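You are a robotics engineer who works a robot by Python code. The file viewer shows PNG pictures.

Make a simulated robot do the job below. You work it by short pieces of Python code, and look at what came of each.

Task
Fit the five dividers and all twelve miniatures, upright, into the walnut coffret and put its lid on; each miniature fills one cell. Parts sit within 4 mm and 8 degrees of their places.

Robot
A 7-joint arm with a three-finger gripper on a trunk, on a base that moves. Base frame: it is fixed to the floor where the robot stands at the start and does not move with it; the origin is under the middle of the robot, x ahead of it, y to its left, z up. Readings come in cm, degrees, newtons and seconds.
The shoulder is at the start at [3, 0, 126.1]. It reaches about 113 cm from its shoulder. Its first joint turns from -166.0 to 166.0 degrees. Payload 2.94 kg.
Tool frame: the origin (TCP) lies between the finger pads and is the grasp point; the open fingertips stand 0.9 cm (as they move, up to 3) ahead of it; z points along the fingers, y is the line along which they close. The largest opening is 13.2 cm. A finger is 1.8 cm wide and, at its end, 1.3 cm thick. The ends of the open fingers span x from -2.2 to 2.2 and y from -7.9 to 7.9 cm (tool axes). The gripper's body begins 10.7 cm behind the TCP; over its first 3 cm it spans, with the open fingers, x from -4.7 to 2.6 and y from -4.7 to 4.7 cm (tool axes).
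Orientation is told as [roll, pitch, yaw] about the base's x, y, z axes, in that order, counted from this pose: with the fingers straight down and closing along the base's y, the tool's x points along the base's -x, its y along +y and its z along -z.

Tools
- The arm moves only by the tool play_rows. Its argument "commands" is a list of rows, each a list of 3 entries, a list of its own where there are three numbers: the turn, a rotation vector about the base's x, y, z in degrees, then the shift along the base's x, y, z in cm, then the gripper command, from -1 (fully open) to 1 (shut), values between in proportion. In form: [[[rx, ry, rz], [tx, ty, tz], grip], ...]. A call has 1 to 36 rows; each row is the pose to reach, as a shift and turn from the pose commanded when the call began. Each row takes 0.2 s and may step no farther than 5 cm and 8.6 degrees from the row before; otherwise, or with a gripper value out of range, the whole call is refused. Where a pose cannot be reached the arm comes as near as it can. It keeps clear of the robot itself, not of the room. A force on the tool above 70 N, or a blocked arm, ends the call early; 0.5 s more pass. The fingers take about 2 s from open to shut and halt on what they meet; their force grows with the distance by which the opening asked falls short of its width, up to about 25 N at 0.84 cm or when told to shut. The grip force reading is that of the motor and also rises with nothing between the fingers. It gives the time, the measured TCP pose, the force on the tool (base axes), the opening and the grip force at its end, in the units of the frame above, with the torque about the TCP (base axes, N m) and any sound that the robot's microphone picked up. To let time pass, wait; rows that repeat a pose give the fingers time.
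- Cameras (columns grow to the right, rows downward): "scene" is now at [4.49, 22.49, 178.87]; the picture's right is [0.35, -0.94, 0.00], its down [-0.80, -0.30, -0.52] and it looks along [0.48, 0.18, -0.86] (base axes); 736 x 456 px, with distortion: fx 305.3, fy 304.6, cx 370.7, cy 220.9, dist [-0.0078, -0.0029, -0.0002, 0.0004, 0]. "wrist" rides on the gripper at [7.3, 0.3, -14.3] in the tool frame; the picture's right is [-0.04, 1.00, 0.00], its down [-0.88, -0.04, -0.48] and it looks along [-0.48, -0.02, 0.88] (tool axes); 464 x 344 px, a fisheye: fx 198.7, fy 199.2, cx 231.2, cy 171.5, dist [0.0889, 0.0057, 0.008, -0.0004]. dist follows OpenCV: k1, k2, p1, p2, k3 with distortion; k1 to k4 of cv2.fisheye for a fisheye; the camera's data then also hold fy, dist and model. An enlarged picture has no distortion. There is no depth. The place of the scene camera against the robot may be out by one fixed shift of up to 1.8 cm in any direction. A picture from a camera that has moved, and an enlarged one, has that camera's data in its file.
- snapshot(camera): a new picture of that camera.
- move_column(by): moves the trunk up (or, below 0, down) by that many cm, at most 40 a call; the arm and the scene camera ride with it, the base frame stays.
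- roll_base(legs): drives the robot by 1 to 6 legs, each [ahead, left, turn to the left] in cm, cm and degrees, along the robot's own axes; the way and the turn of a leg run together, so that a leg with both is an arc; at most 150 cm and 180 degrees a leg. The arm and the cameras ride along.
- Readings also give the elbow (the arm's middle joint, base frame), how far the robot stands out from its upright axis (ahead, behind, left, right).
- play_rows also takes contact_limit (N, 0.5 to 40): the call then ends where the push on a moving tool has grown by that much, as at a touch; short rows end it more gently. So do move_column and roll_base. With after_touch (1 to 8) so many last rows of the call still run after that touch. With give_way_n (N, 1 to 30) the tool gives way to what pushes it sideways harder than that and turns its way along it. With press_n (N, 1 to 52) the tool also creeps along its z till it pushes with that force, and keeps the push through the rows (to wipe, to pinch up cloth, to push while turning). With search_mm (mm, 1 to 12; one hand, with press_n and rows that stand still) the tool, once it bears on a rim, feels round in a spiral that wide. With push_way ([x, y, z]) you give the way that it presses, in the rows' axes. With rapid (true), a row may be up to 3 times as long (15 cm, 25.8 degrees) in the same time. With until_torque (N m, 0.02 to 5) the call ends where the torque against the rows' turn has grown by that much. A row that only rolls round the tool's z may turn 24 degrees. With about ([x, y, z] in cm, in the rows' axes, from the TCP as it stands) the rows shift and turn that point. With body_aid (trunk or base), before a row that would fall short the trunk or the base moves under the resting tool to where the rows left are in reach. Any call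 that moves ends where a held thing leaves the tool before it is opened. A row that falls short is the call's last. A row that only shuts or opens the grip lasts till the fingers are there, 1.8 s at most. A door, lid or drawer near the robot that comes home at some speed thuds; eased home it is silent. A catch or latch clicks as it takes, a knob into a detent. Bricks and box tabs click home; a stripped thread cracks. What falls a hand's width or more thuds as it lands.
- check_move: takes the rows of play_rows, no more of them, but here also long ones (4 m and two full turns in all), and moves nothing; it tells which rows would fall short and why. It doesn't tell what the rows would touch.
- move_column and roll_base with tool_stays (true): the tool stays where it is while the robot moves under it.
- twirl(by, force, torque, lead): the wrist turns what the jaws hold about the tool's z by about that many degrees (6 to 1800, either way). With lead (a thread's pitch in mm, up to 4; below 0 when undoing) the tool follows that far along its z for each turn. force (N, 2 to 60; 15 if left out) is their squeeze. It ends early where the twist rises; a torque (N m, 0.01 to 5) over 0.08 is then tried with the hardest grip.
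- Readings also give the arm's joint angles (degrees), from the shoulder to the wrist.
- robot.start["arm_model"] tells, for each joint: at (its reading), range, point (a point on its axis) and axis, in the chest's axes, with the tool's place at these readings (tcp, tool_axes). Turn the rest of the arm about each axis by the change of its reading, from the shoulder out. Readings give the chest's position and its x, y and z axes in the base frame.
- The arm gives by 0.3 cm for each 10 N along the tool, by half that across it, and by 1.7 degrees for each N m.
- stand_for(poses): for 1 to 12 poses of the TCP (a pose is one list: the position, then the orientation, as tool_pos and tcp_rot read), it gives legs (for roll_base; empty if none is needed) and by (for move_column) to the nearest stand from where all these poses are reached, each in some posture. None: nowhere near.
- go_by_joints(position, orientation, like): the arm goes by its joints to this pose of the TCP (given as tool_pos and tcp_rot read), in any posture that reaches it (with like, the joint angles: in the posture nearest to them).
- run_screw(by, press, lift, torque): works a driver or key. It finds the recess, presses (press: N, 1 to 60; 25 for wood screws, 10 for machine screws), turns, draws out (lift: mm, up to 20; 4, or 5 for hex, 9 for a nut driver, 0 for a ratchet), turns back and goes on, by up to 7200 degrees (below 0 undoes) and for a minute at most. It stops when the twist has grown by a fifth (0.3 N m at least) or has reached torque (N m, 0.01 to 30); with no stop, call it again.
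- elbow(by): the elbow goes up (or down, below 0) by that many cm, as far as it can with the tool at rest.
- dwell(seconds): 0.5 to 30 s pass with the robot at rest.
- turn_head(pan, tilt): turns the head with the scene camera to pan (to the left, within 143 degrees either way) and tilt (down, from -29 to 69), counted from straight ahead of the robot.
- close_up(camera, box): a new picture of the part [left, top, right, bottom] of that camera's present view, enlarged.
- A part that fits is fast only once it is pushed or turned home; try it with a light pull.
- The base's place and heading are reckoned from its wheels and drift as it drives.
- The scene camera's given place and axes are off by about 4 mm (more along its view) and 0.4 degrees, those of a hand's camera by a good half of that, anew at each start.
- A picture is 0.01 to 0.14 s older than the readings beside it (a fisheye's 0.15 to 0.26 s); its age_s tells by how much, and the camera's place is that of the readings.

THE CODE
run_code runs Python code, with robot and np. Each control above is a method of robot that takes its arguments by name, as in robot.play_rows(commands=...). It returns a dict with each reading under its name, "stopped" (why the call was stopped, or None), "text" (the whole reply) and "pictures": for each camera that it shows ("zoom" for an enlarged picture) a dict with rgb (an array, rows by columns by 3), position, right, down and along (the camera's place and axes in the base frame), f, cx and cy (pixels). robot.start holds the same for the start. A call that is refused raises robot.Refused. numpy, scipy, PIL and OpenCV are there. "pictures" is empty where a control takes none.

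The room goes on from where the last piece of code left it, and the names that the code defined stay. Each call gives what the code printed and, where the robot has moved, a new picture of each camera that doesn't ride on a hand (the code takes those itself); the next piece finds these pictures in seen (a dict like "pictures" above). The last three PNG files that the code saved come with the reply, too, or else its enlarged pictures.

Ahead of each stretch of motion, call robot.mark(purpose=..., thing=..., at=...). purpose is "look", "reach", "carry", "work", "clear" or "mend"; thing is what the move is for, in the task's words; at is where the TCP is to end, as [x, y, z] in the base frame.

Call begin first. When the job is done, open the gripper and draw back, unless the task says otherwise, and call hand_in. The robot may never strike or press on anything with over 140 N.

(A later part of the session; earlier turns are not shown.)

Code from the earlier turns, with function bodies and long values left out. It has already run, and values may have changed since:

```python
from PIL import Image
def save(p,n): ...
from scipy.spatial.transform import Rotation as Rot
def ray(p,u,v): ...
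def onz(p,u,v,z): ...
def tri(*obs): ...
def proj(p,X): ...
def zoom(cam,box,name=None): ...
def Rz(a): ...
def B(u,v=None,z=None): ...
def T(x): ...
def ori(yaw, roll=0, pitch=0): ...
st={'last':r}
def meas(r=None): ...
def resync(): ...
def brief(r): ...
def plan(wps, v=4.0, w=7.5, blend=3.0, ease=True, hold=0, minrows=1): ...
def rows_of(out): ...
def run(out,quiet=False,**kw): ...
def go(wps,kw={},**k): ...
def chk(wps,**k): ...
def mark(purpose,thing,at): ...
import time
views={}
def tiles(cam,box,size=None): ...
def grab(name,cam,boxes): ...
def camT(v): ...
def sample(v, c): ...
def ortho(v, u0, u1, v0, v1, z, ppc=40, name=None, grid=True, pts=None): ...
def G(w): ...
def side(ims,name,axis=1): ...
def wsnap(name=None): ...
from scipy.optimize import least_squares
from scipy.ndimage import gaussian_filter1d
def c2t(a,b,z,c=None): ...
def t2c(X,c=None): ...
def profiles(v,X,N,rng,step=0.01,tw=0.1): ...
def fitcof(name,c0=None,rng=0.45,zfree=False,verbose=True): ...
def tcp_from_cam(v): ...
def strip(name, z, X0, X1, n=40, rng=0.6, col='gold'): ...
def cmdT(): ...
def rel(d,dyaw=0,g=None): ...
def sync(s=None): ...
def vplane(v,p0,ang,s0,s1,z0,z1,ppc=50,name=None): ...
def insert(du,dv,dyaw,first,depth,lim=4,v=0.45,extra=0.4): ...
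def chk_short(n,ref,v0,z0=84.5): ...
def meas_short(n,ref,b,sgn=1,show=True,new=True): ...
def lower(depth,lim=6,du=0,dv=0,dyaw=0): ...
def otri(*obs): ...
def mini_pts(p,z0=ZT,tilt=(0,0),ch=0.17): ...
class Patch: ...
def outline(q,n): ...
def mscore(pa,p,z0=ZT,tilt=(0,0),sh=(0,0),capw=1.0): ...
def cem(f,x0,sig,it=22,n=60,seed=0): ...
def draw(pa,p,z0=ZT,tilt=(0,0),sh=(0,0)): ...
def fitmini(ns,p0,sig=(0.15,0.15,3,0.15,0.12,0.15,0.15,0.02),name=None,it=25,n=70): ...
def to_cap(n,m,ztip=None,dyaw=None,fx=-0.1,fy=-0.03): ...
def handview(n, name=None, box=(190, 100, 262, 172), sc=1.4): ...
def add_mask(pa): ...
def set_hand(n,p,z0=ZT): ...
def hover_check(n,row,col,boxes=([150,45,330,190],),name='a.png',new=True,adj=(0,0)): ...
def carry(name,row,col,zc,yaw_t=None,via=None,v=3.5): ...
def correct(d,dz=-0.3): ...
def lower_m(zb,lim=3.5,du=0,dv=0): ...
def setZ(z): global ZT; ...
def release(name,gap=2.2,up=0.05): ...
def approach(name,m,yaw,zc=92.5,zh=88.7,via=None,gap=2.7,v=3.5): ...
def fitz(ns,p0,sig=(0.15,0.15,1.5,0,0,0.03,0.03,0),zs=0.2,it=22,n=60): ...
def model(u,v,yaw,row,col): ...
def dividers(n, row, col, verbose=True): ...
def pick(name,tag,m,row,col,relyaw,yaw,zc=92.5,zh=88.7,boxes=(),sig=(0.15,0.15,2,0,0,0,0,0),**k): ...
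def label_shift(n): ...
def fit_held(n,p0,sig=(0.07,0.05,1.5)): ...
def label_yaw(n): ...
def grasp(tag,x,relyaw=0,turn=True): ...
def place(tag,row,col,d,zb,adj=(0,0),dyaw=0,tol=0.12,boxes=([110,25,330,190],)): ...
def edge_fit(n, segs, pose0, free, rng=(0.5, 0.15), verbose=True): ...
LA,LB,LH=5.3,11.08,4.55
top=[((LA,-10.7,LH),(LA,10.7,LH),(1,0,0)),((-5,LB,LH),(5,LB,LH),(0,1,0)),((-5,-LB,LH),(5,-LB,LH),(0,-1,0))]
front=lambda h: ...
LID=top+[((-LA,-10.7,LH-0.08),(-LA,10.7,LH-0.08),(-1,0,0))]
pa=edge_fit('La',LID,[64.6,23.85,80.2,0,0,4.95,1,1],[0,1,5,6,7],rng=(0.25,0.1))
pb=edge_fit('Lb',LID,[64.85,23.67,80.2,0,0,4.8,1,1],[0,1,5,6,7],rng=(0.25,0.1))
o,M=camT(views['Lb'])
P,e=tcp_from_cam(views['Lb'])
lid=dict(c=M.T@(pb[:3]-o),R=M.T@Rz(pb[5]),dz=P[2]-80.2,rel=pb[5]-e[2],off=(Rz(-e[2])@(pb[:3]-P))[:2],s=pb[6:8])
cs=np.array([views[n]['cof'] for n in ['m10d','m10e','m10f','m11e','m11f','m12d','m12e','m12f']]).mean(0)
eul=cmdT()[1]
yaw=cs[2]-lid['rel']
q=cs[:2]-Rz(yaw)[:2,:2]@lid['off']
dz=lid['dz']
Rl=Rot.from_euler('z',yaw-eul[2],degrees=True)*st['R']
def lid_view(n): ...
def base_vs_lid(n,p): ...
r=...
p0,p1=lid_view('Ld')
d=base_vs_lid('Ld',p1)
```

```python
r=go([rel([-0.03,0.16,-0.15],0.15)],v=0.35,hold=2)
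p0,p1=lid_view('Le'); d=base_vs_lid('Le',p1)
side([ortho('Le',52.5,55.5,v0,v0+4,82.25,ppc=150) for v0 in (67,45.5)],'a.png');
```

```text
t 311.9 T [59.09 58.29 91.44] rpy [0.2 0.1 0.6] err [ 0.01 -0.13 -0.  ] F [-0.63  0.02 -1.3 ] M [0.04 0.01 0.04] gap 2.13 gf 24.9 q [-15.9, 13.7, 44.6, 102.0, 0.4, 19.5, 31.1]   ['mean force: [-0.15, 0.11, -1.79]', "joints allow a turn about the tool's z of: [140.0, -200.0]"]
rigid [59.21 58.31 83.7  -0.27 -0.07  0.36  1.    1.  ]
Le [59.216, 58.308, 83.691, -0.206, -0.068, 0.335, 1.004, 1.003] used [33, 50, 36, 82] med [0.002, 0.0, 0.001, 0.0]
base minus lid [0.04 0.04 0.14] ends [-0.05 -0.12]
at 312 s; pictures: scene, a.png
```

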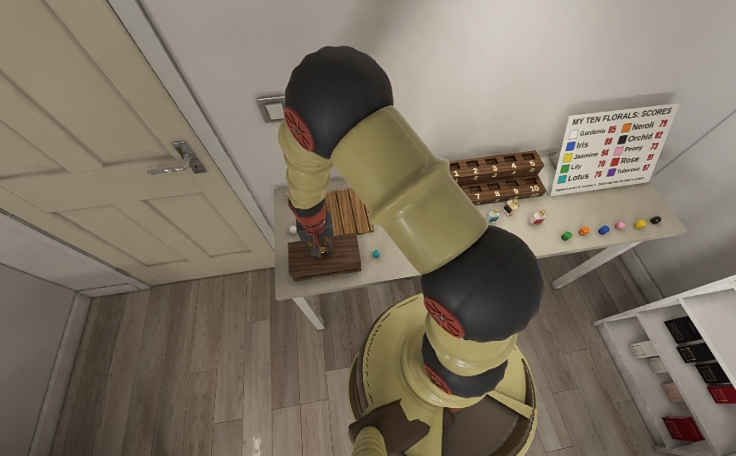

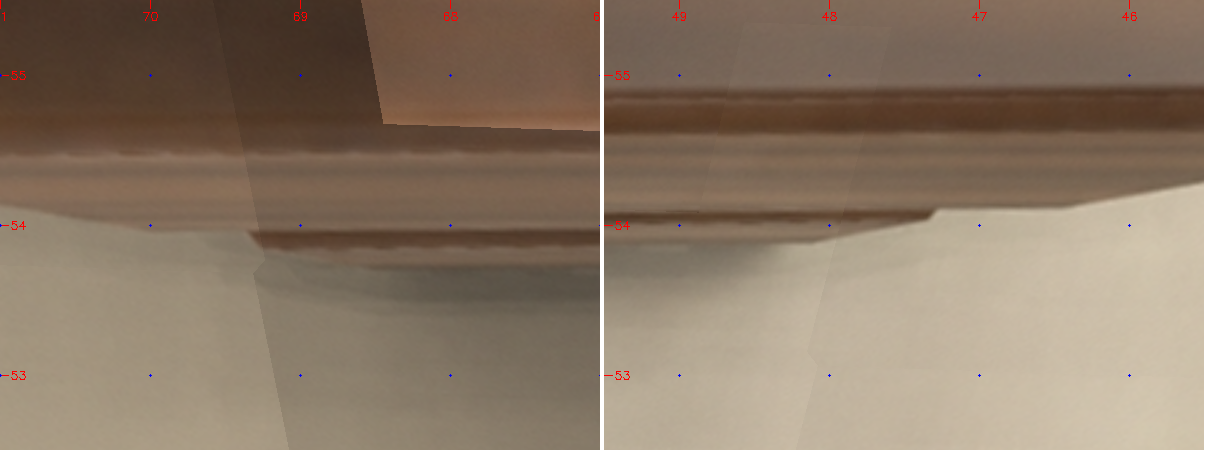

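```python
last=plan([rel([0.03,0.01,0],0.1)],ease=False)[-1]
o=np.vstack([last+np.array([0,0,-d_,0,0,0,0]) for d_ in np.arange(0.2,2.01,0.2)])
r=run(o,contact_limit=6)
p0,p1=lid_view('Lf')
side([ortho('Lf',52.5,55.5,v0,v0+4,82.25,ppc=150) for v0 in (67,45.5)],'a.png')
p=zoom('scene',[275,215,385,290],'c.png')
```

```text
t 314.3 T [59.25 58.39 90.09] rpy [0.2 0.  1. ] err [ 0.14 -0.03  0.65] F [ 0.47 -2.2  -1.4 ] M [-0.06 -0.01 -0.02] gap 2.13 gf 24.5 q [-15.9, 15.3, 45.2, 100.9, 0.8, 18.2, 30.3] STOP stopped in row 9: the force on the tool changed by as much as was asked; the commanded pose now lies on the row's line, as far along as the tool got ["joints allow a turn about the tool's z of: [140.0, -200.0]", "stopped in row 9: the force on the tool changed by as much as was asked; the commanded pose now lies on the row's line, as far along as the tool got"]
rigid [59.35 58.35 82.37 -0.14 -0.29  0.76  1.    1.  ]
Lf [59.329, 58.347, 82.364, -0.117, -0.06, 0.473, 1.004, 1.003] used [34, 50, 41, 80] med [0.001, 0.0, 0.001, 0.0]
at 314 s; pictures: scene, a.png, c.png
```

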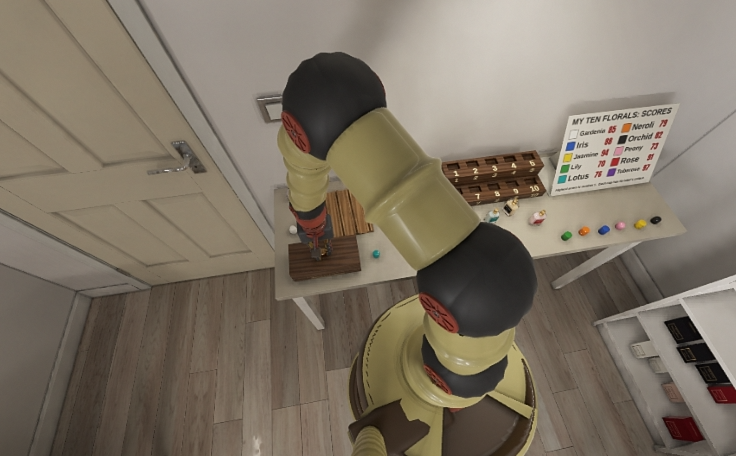

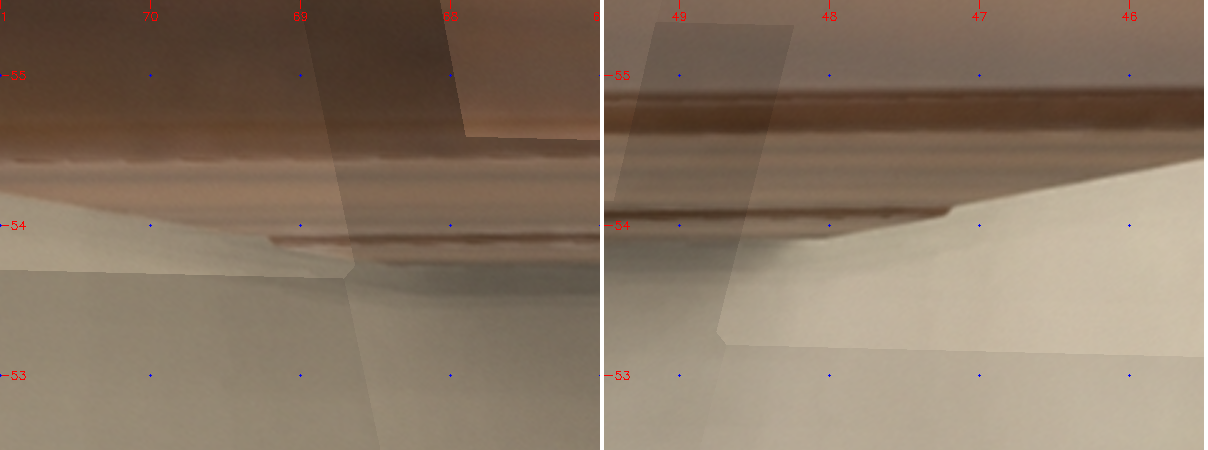

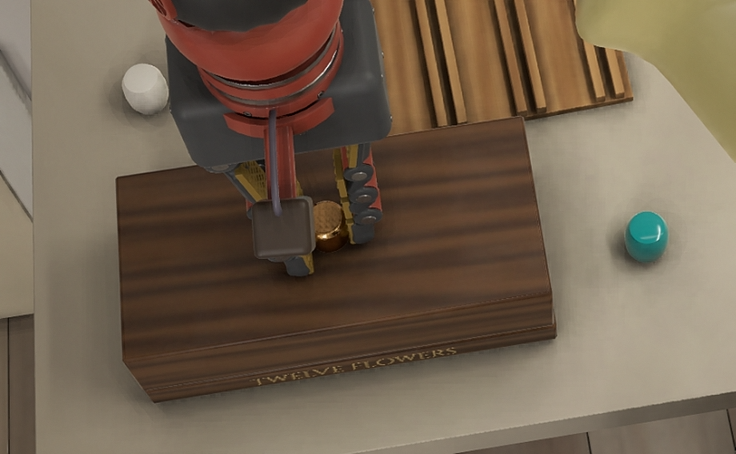

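```python
sync(views['Lf']['full'])
mark('work','lid',T(st['P']))
r=robot.play_rows(commands=[[[0,0,0],[0,0,0],1.0]]*4,press_n=15); st['last']=r; brief(r)
p0,p1=lid_view('Lg')
p=zoom('scene',[285,250,365,290]); Image.fromarray(p['rgb']).resize((p['rgb'].shape[1]*2,p['rgb'].shape[0]*2),Image.BICUBIC).save('c.png')
```

```text
t 315.2 T [59.25 58.39 90.08] rpy [ 0.2 -0.1  1. ] err [ 0.02  0.   -0.06] F [-1.03 -4.52 15.7 ] M [-0.08  0.03  0.  ] gap 2.13 gf 24.9 q [-16.0, 15.6, 45.2, 100.6, 0.5, 18.3, 30.6]   ['mean force: [0.62, -3.59, 11.55]', "joints allow a turn about the tool's z of: [140.0, -200.0]"]
rigid [59.36 58.35 82.36 -0.18 -0.38  0.75  1.    1.  ]
Lg [59.324, 58.346, 82.357, -0.07, -0.042, 0.468, 1.004, 1.003] used [33, 50, 41, 80] med [0.001, 0.0, 0.002, 0.0]
at 315 s; pictures: scene, c.png
```

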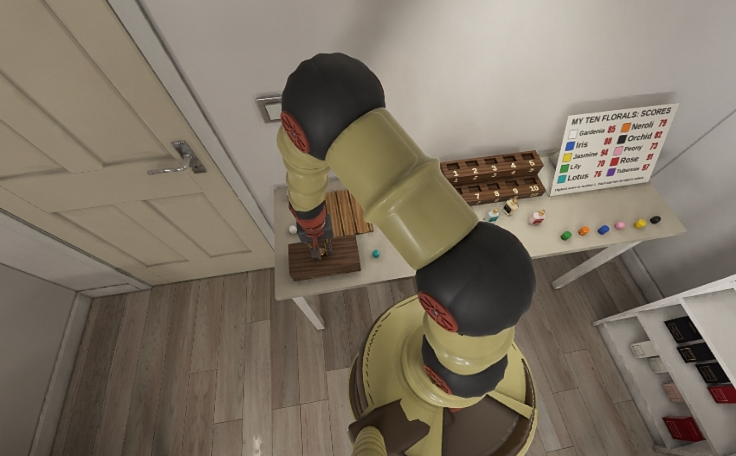

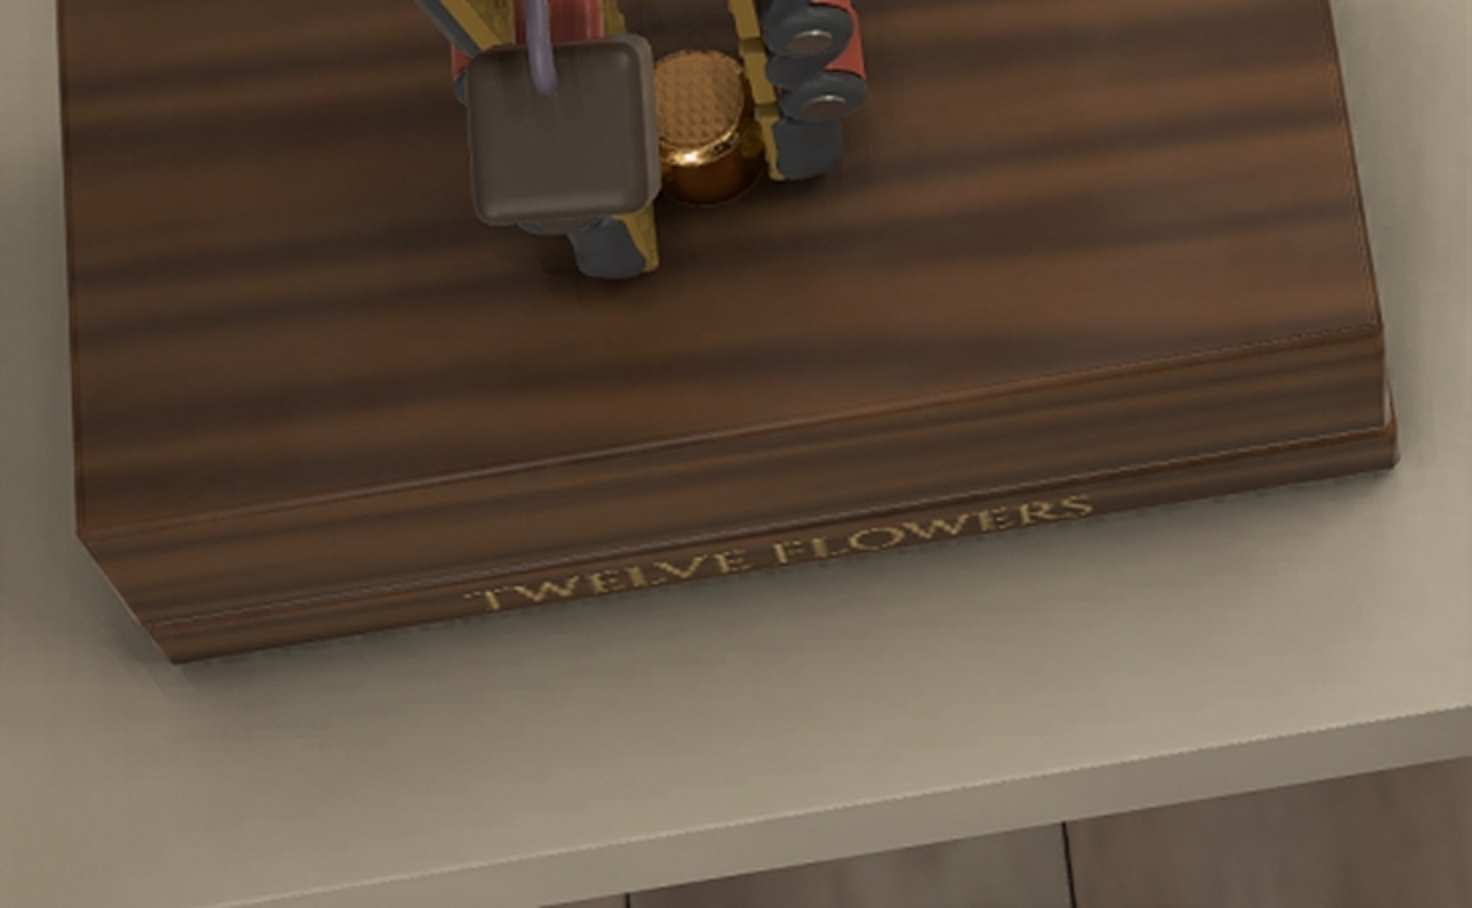

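```python
mark('clear','lid',[52,50,105])
r=go([rel([0,0,0.3],0,G(3.6))],hold=2)
p0=T(st['P'])
r=go([([p0[0],p0[1],96],None,G(7)),([52,50,105],None,-1.0)],v=2.5,blend=3)
grab('end','wrist',[[200,90,400,240]])
pe=edge_fit('end',LID,[59.32,58.35,82.36,0,0,0.47,1.004,1.003],[0,1,2,3,4,5],rng=(0.5,0.15))
Wend=robot.snapshot(camera='wrist')['pictures']['wrist']
p=zoom('scene',[265,165,445,290],'a.png')
p=zoom('scene',[470,150,690,270],'b.png')
p=zoom('wrist',[215,95,345,225],'c.png')
```

```text
t 315.9 T [59.26 58.68 89.96] rpy [ 0.2 -0.1  1. ] err [ 0.03  0.29 -0.48] F [ 1.37 -0.61  3.  ] M [ 0.02 -0.02  0.01] gap 3.6 gf 0.1 q [-16.1, 15.7, 45.3, 100.6, 0.5, 18.0, 30.8]   ['mean force: [-0.06, -0.4, 4.08]', "joints allow a turn about the tool's z of: [140.0, -200.0]"]
t 318.3 T [ 51.89  50.05 104.38] rpy [ 0.  -0.2  1.2] err [-0.11  0.05 -0.62] F [0.78 0.67 0.7 ] M [-0.   -0.03 -0.01] gap 13.21 gf 0.0 q [-10.7, -10.0, 39.3, 122.1, -0.1, 28.3, 25.8]   ["joints allow a turn about the tool's z of: [140.0, -190.0]"]
end [59.272, 58.354, 82.402, 0.085, -0.796, 0.691, 1.004, 1.003] used [36, 16, 46, 2] med [0.001, 0.009, 0.0, 0.062]
at 318 s; pictures: scene, a.png, b.png, c.png
```

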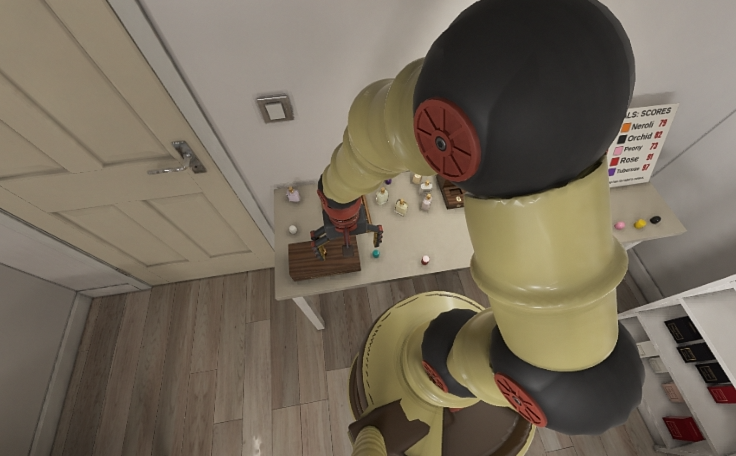

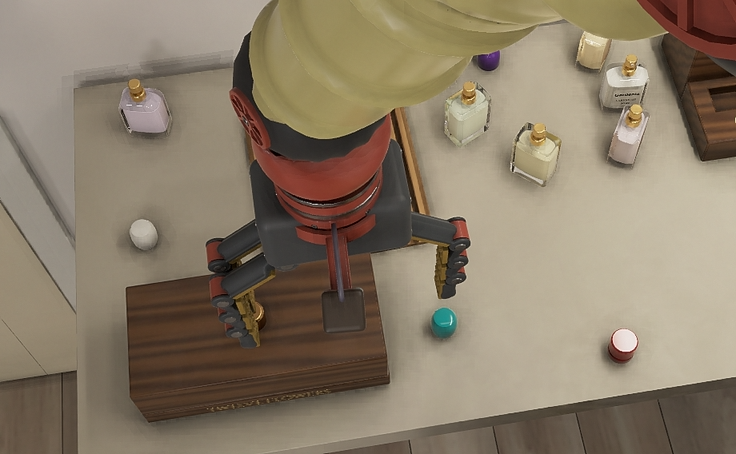

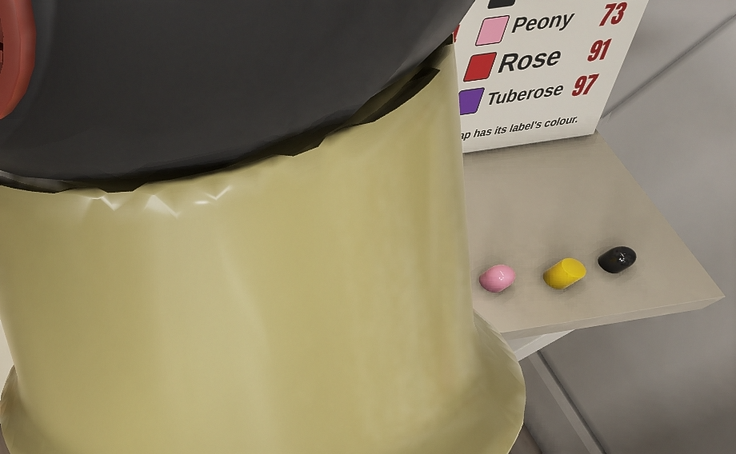

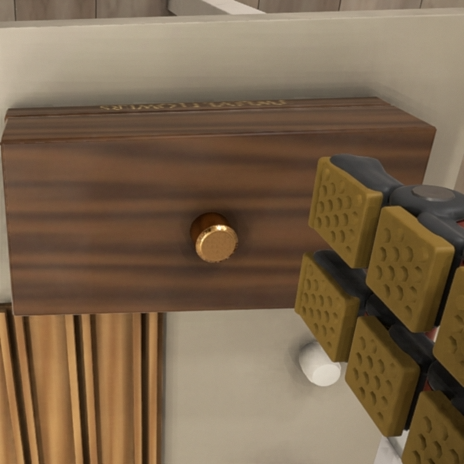

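Request:
hand_in()

```text
Handed in.
```

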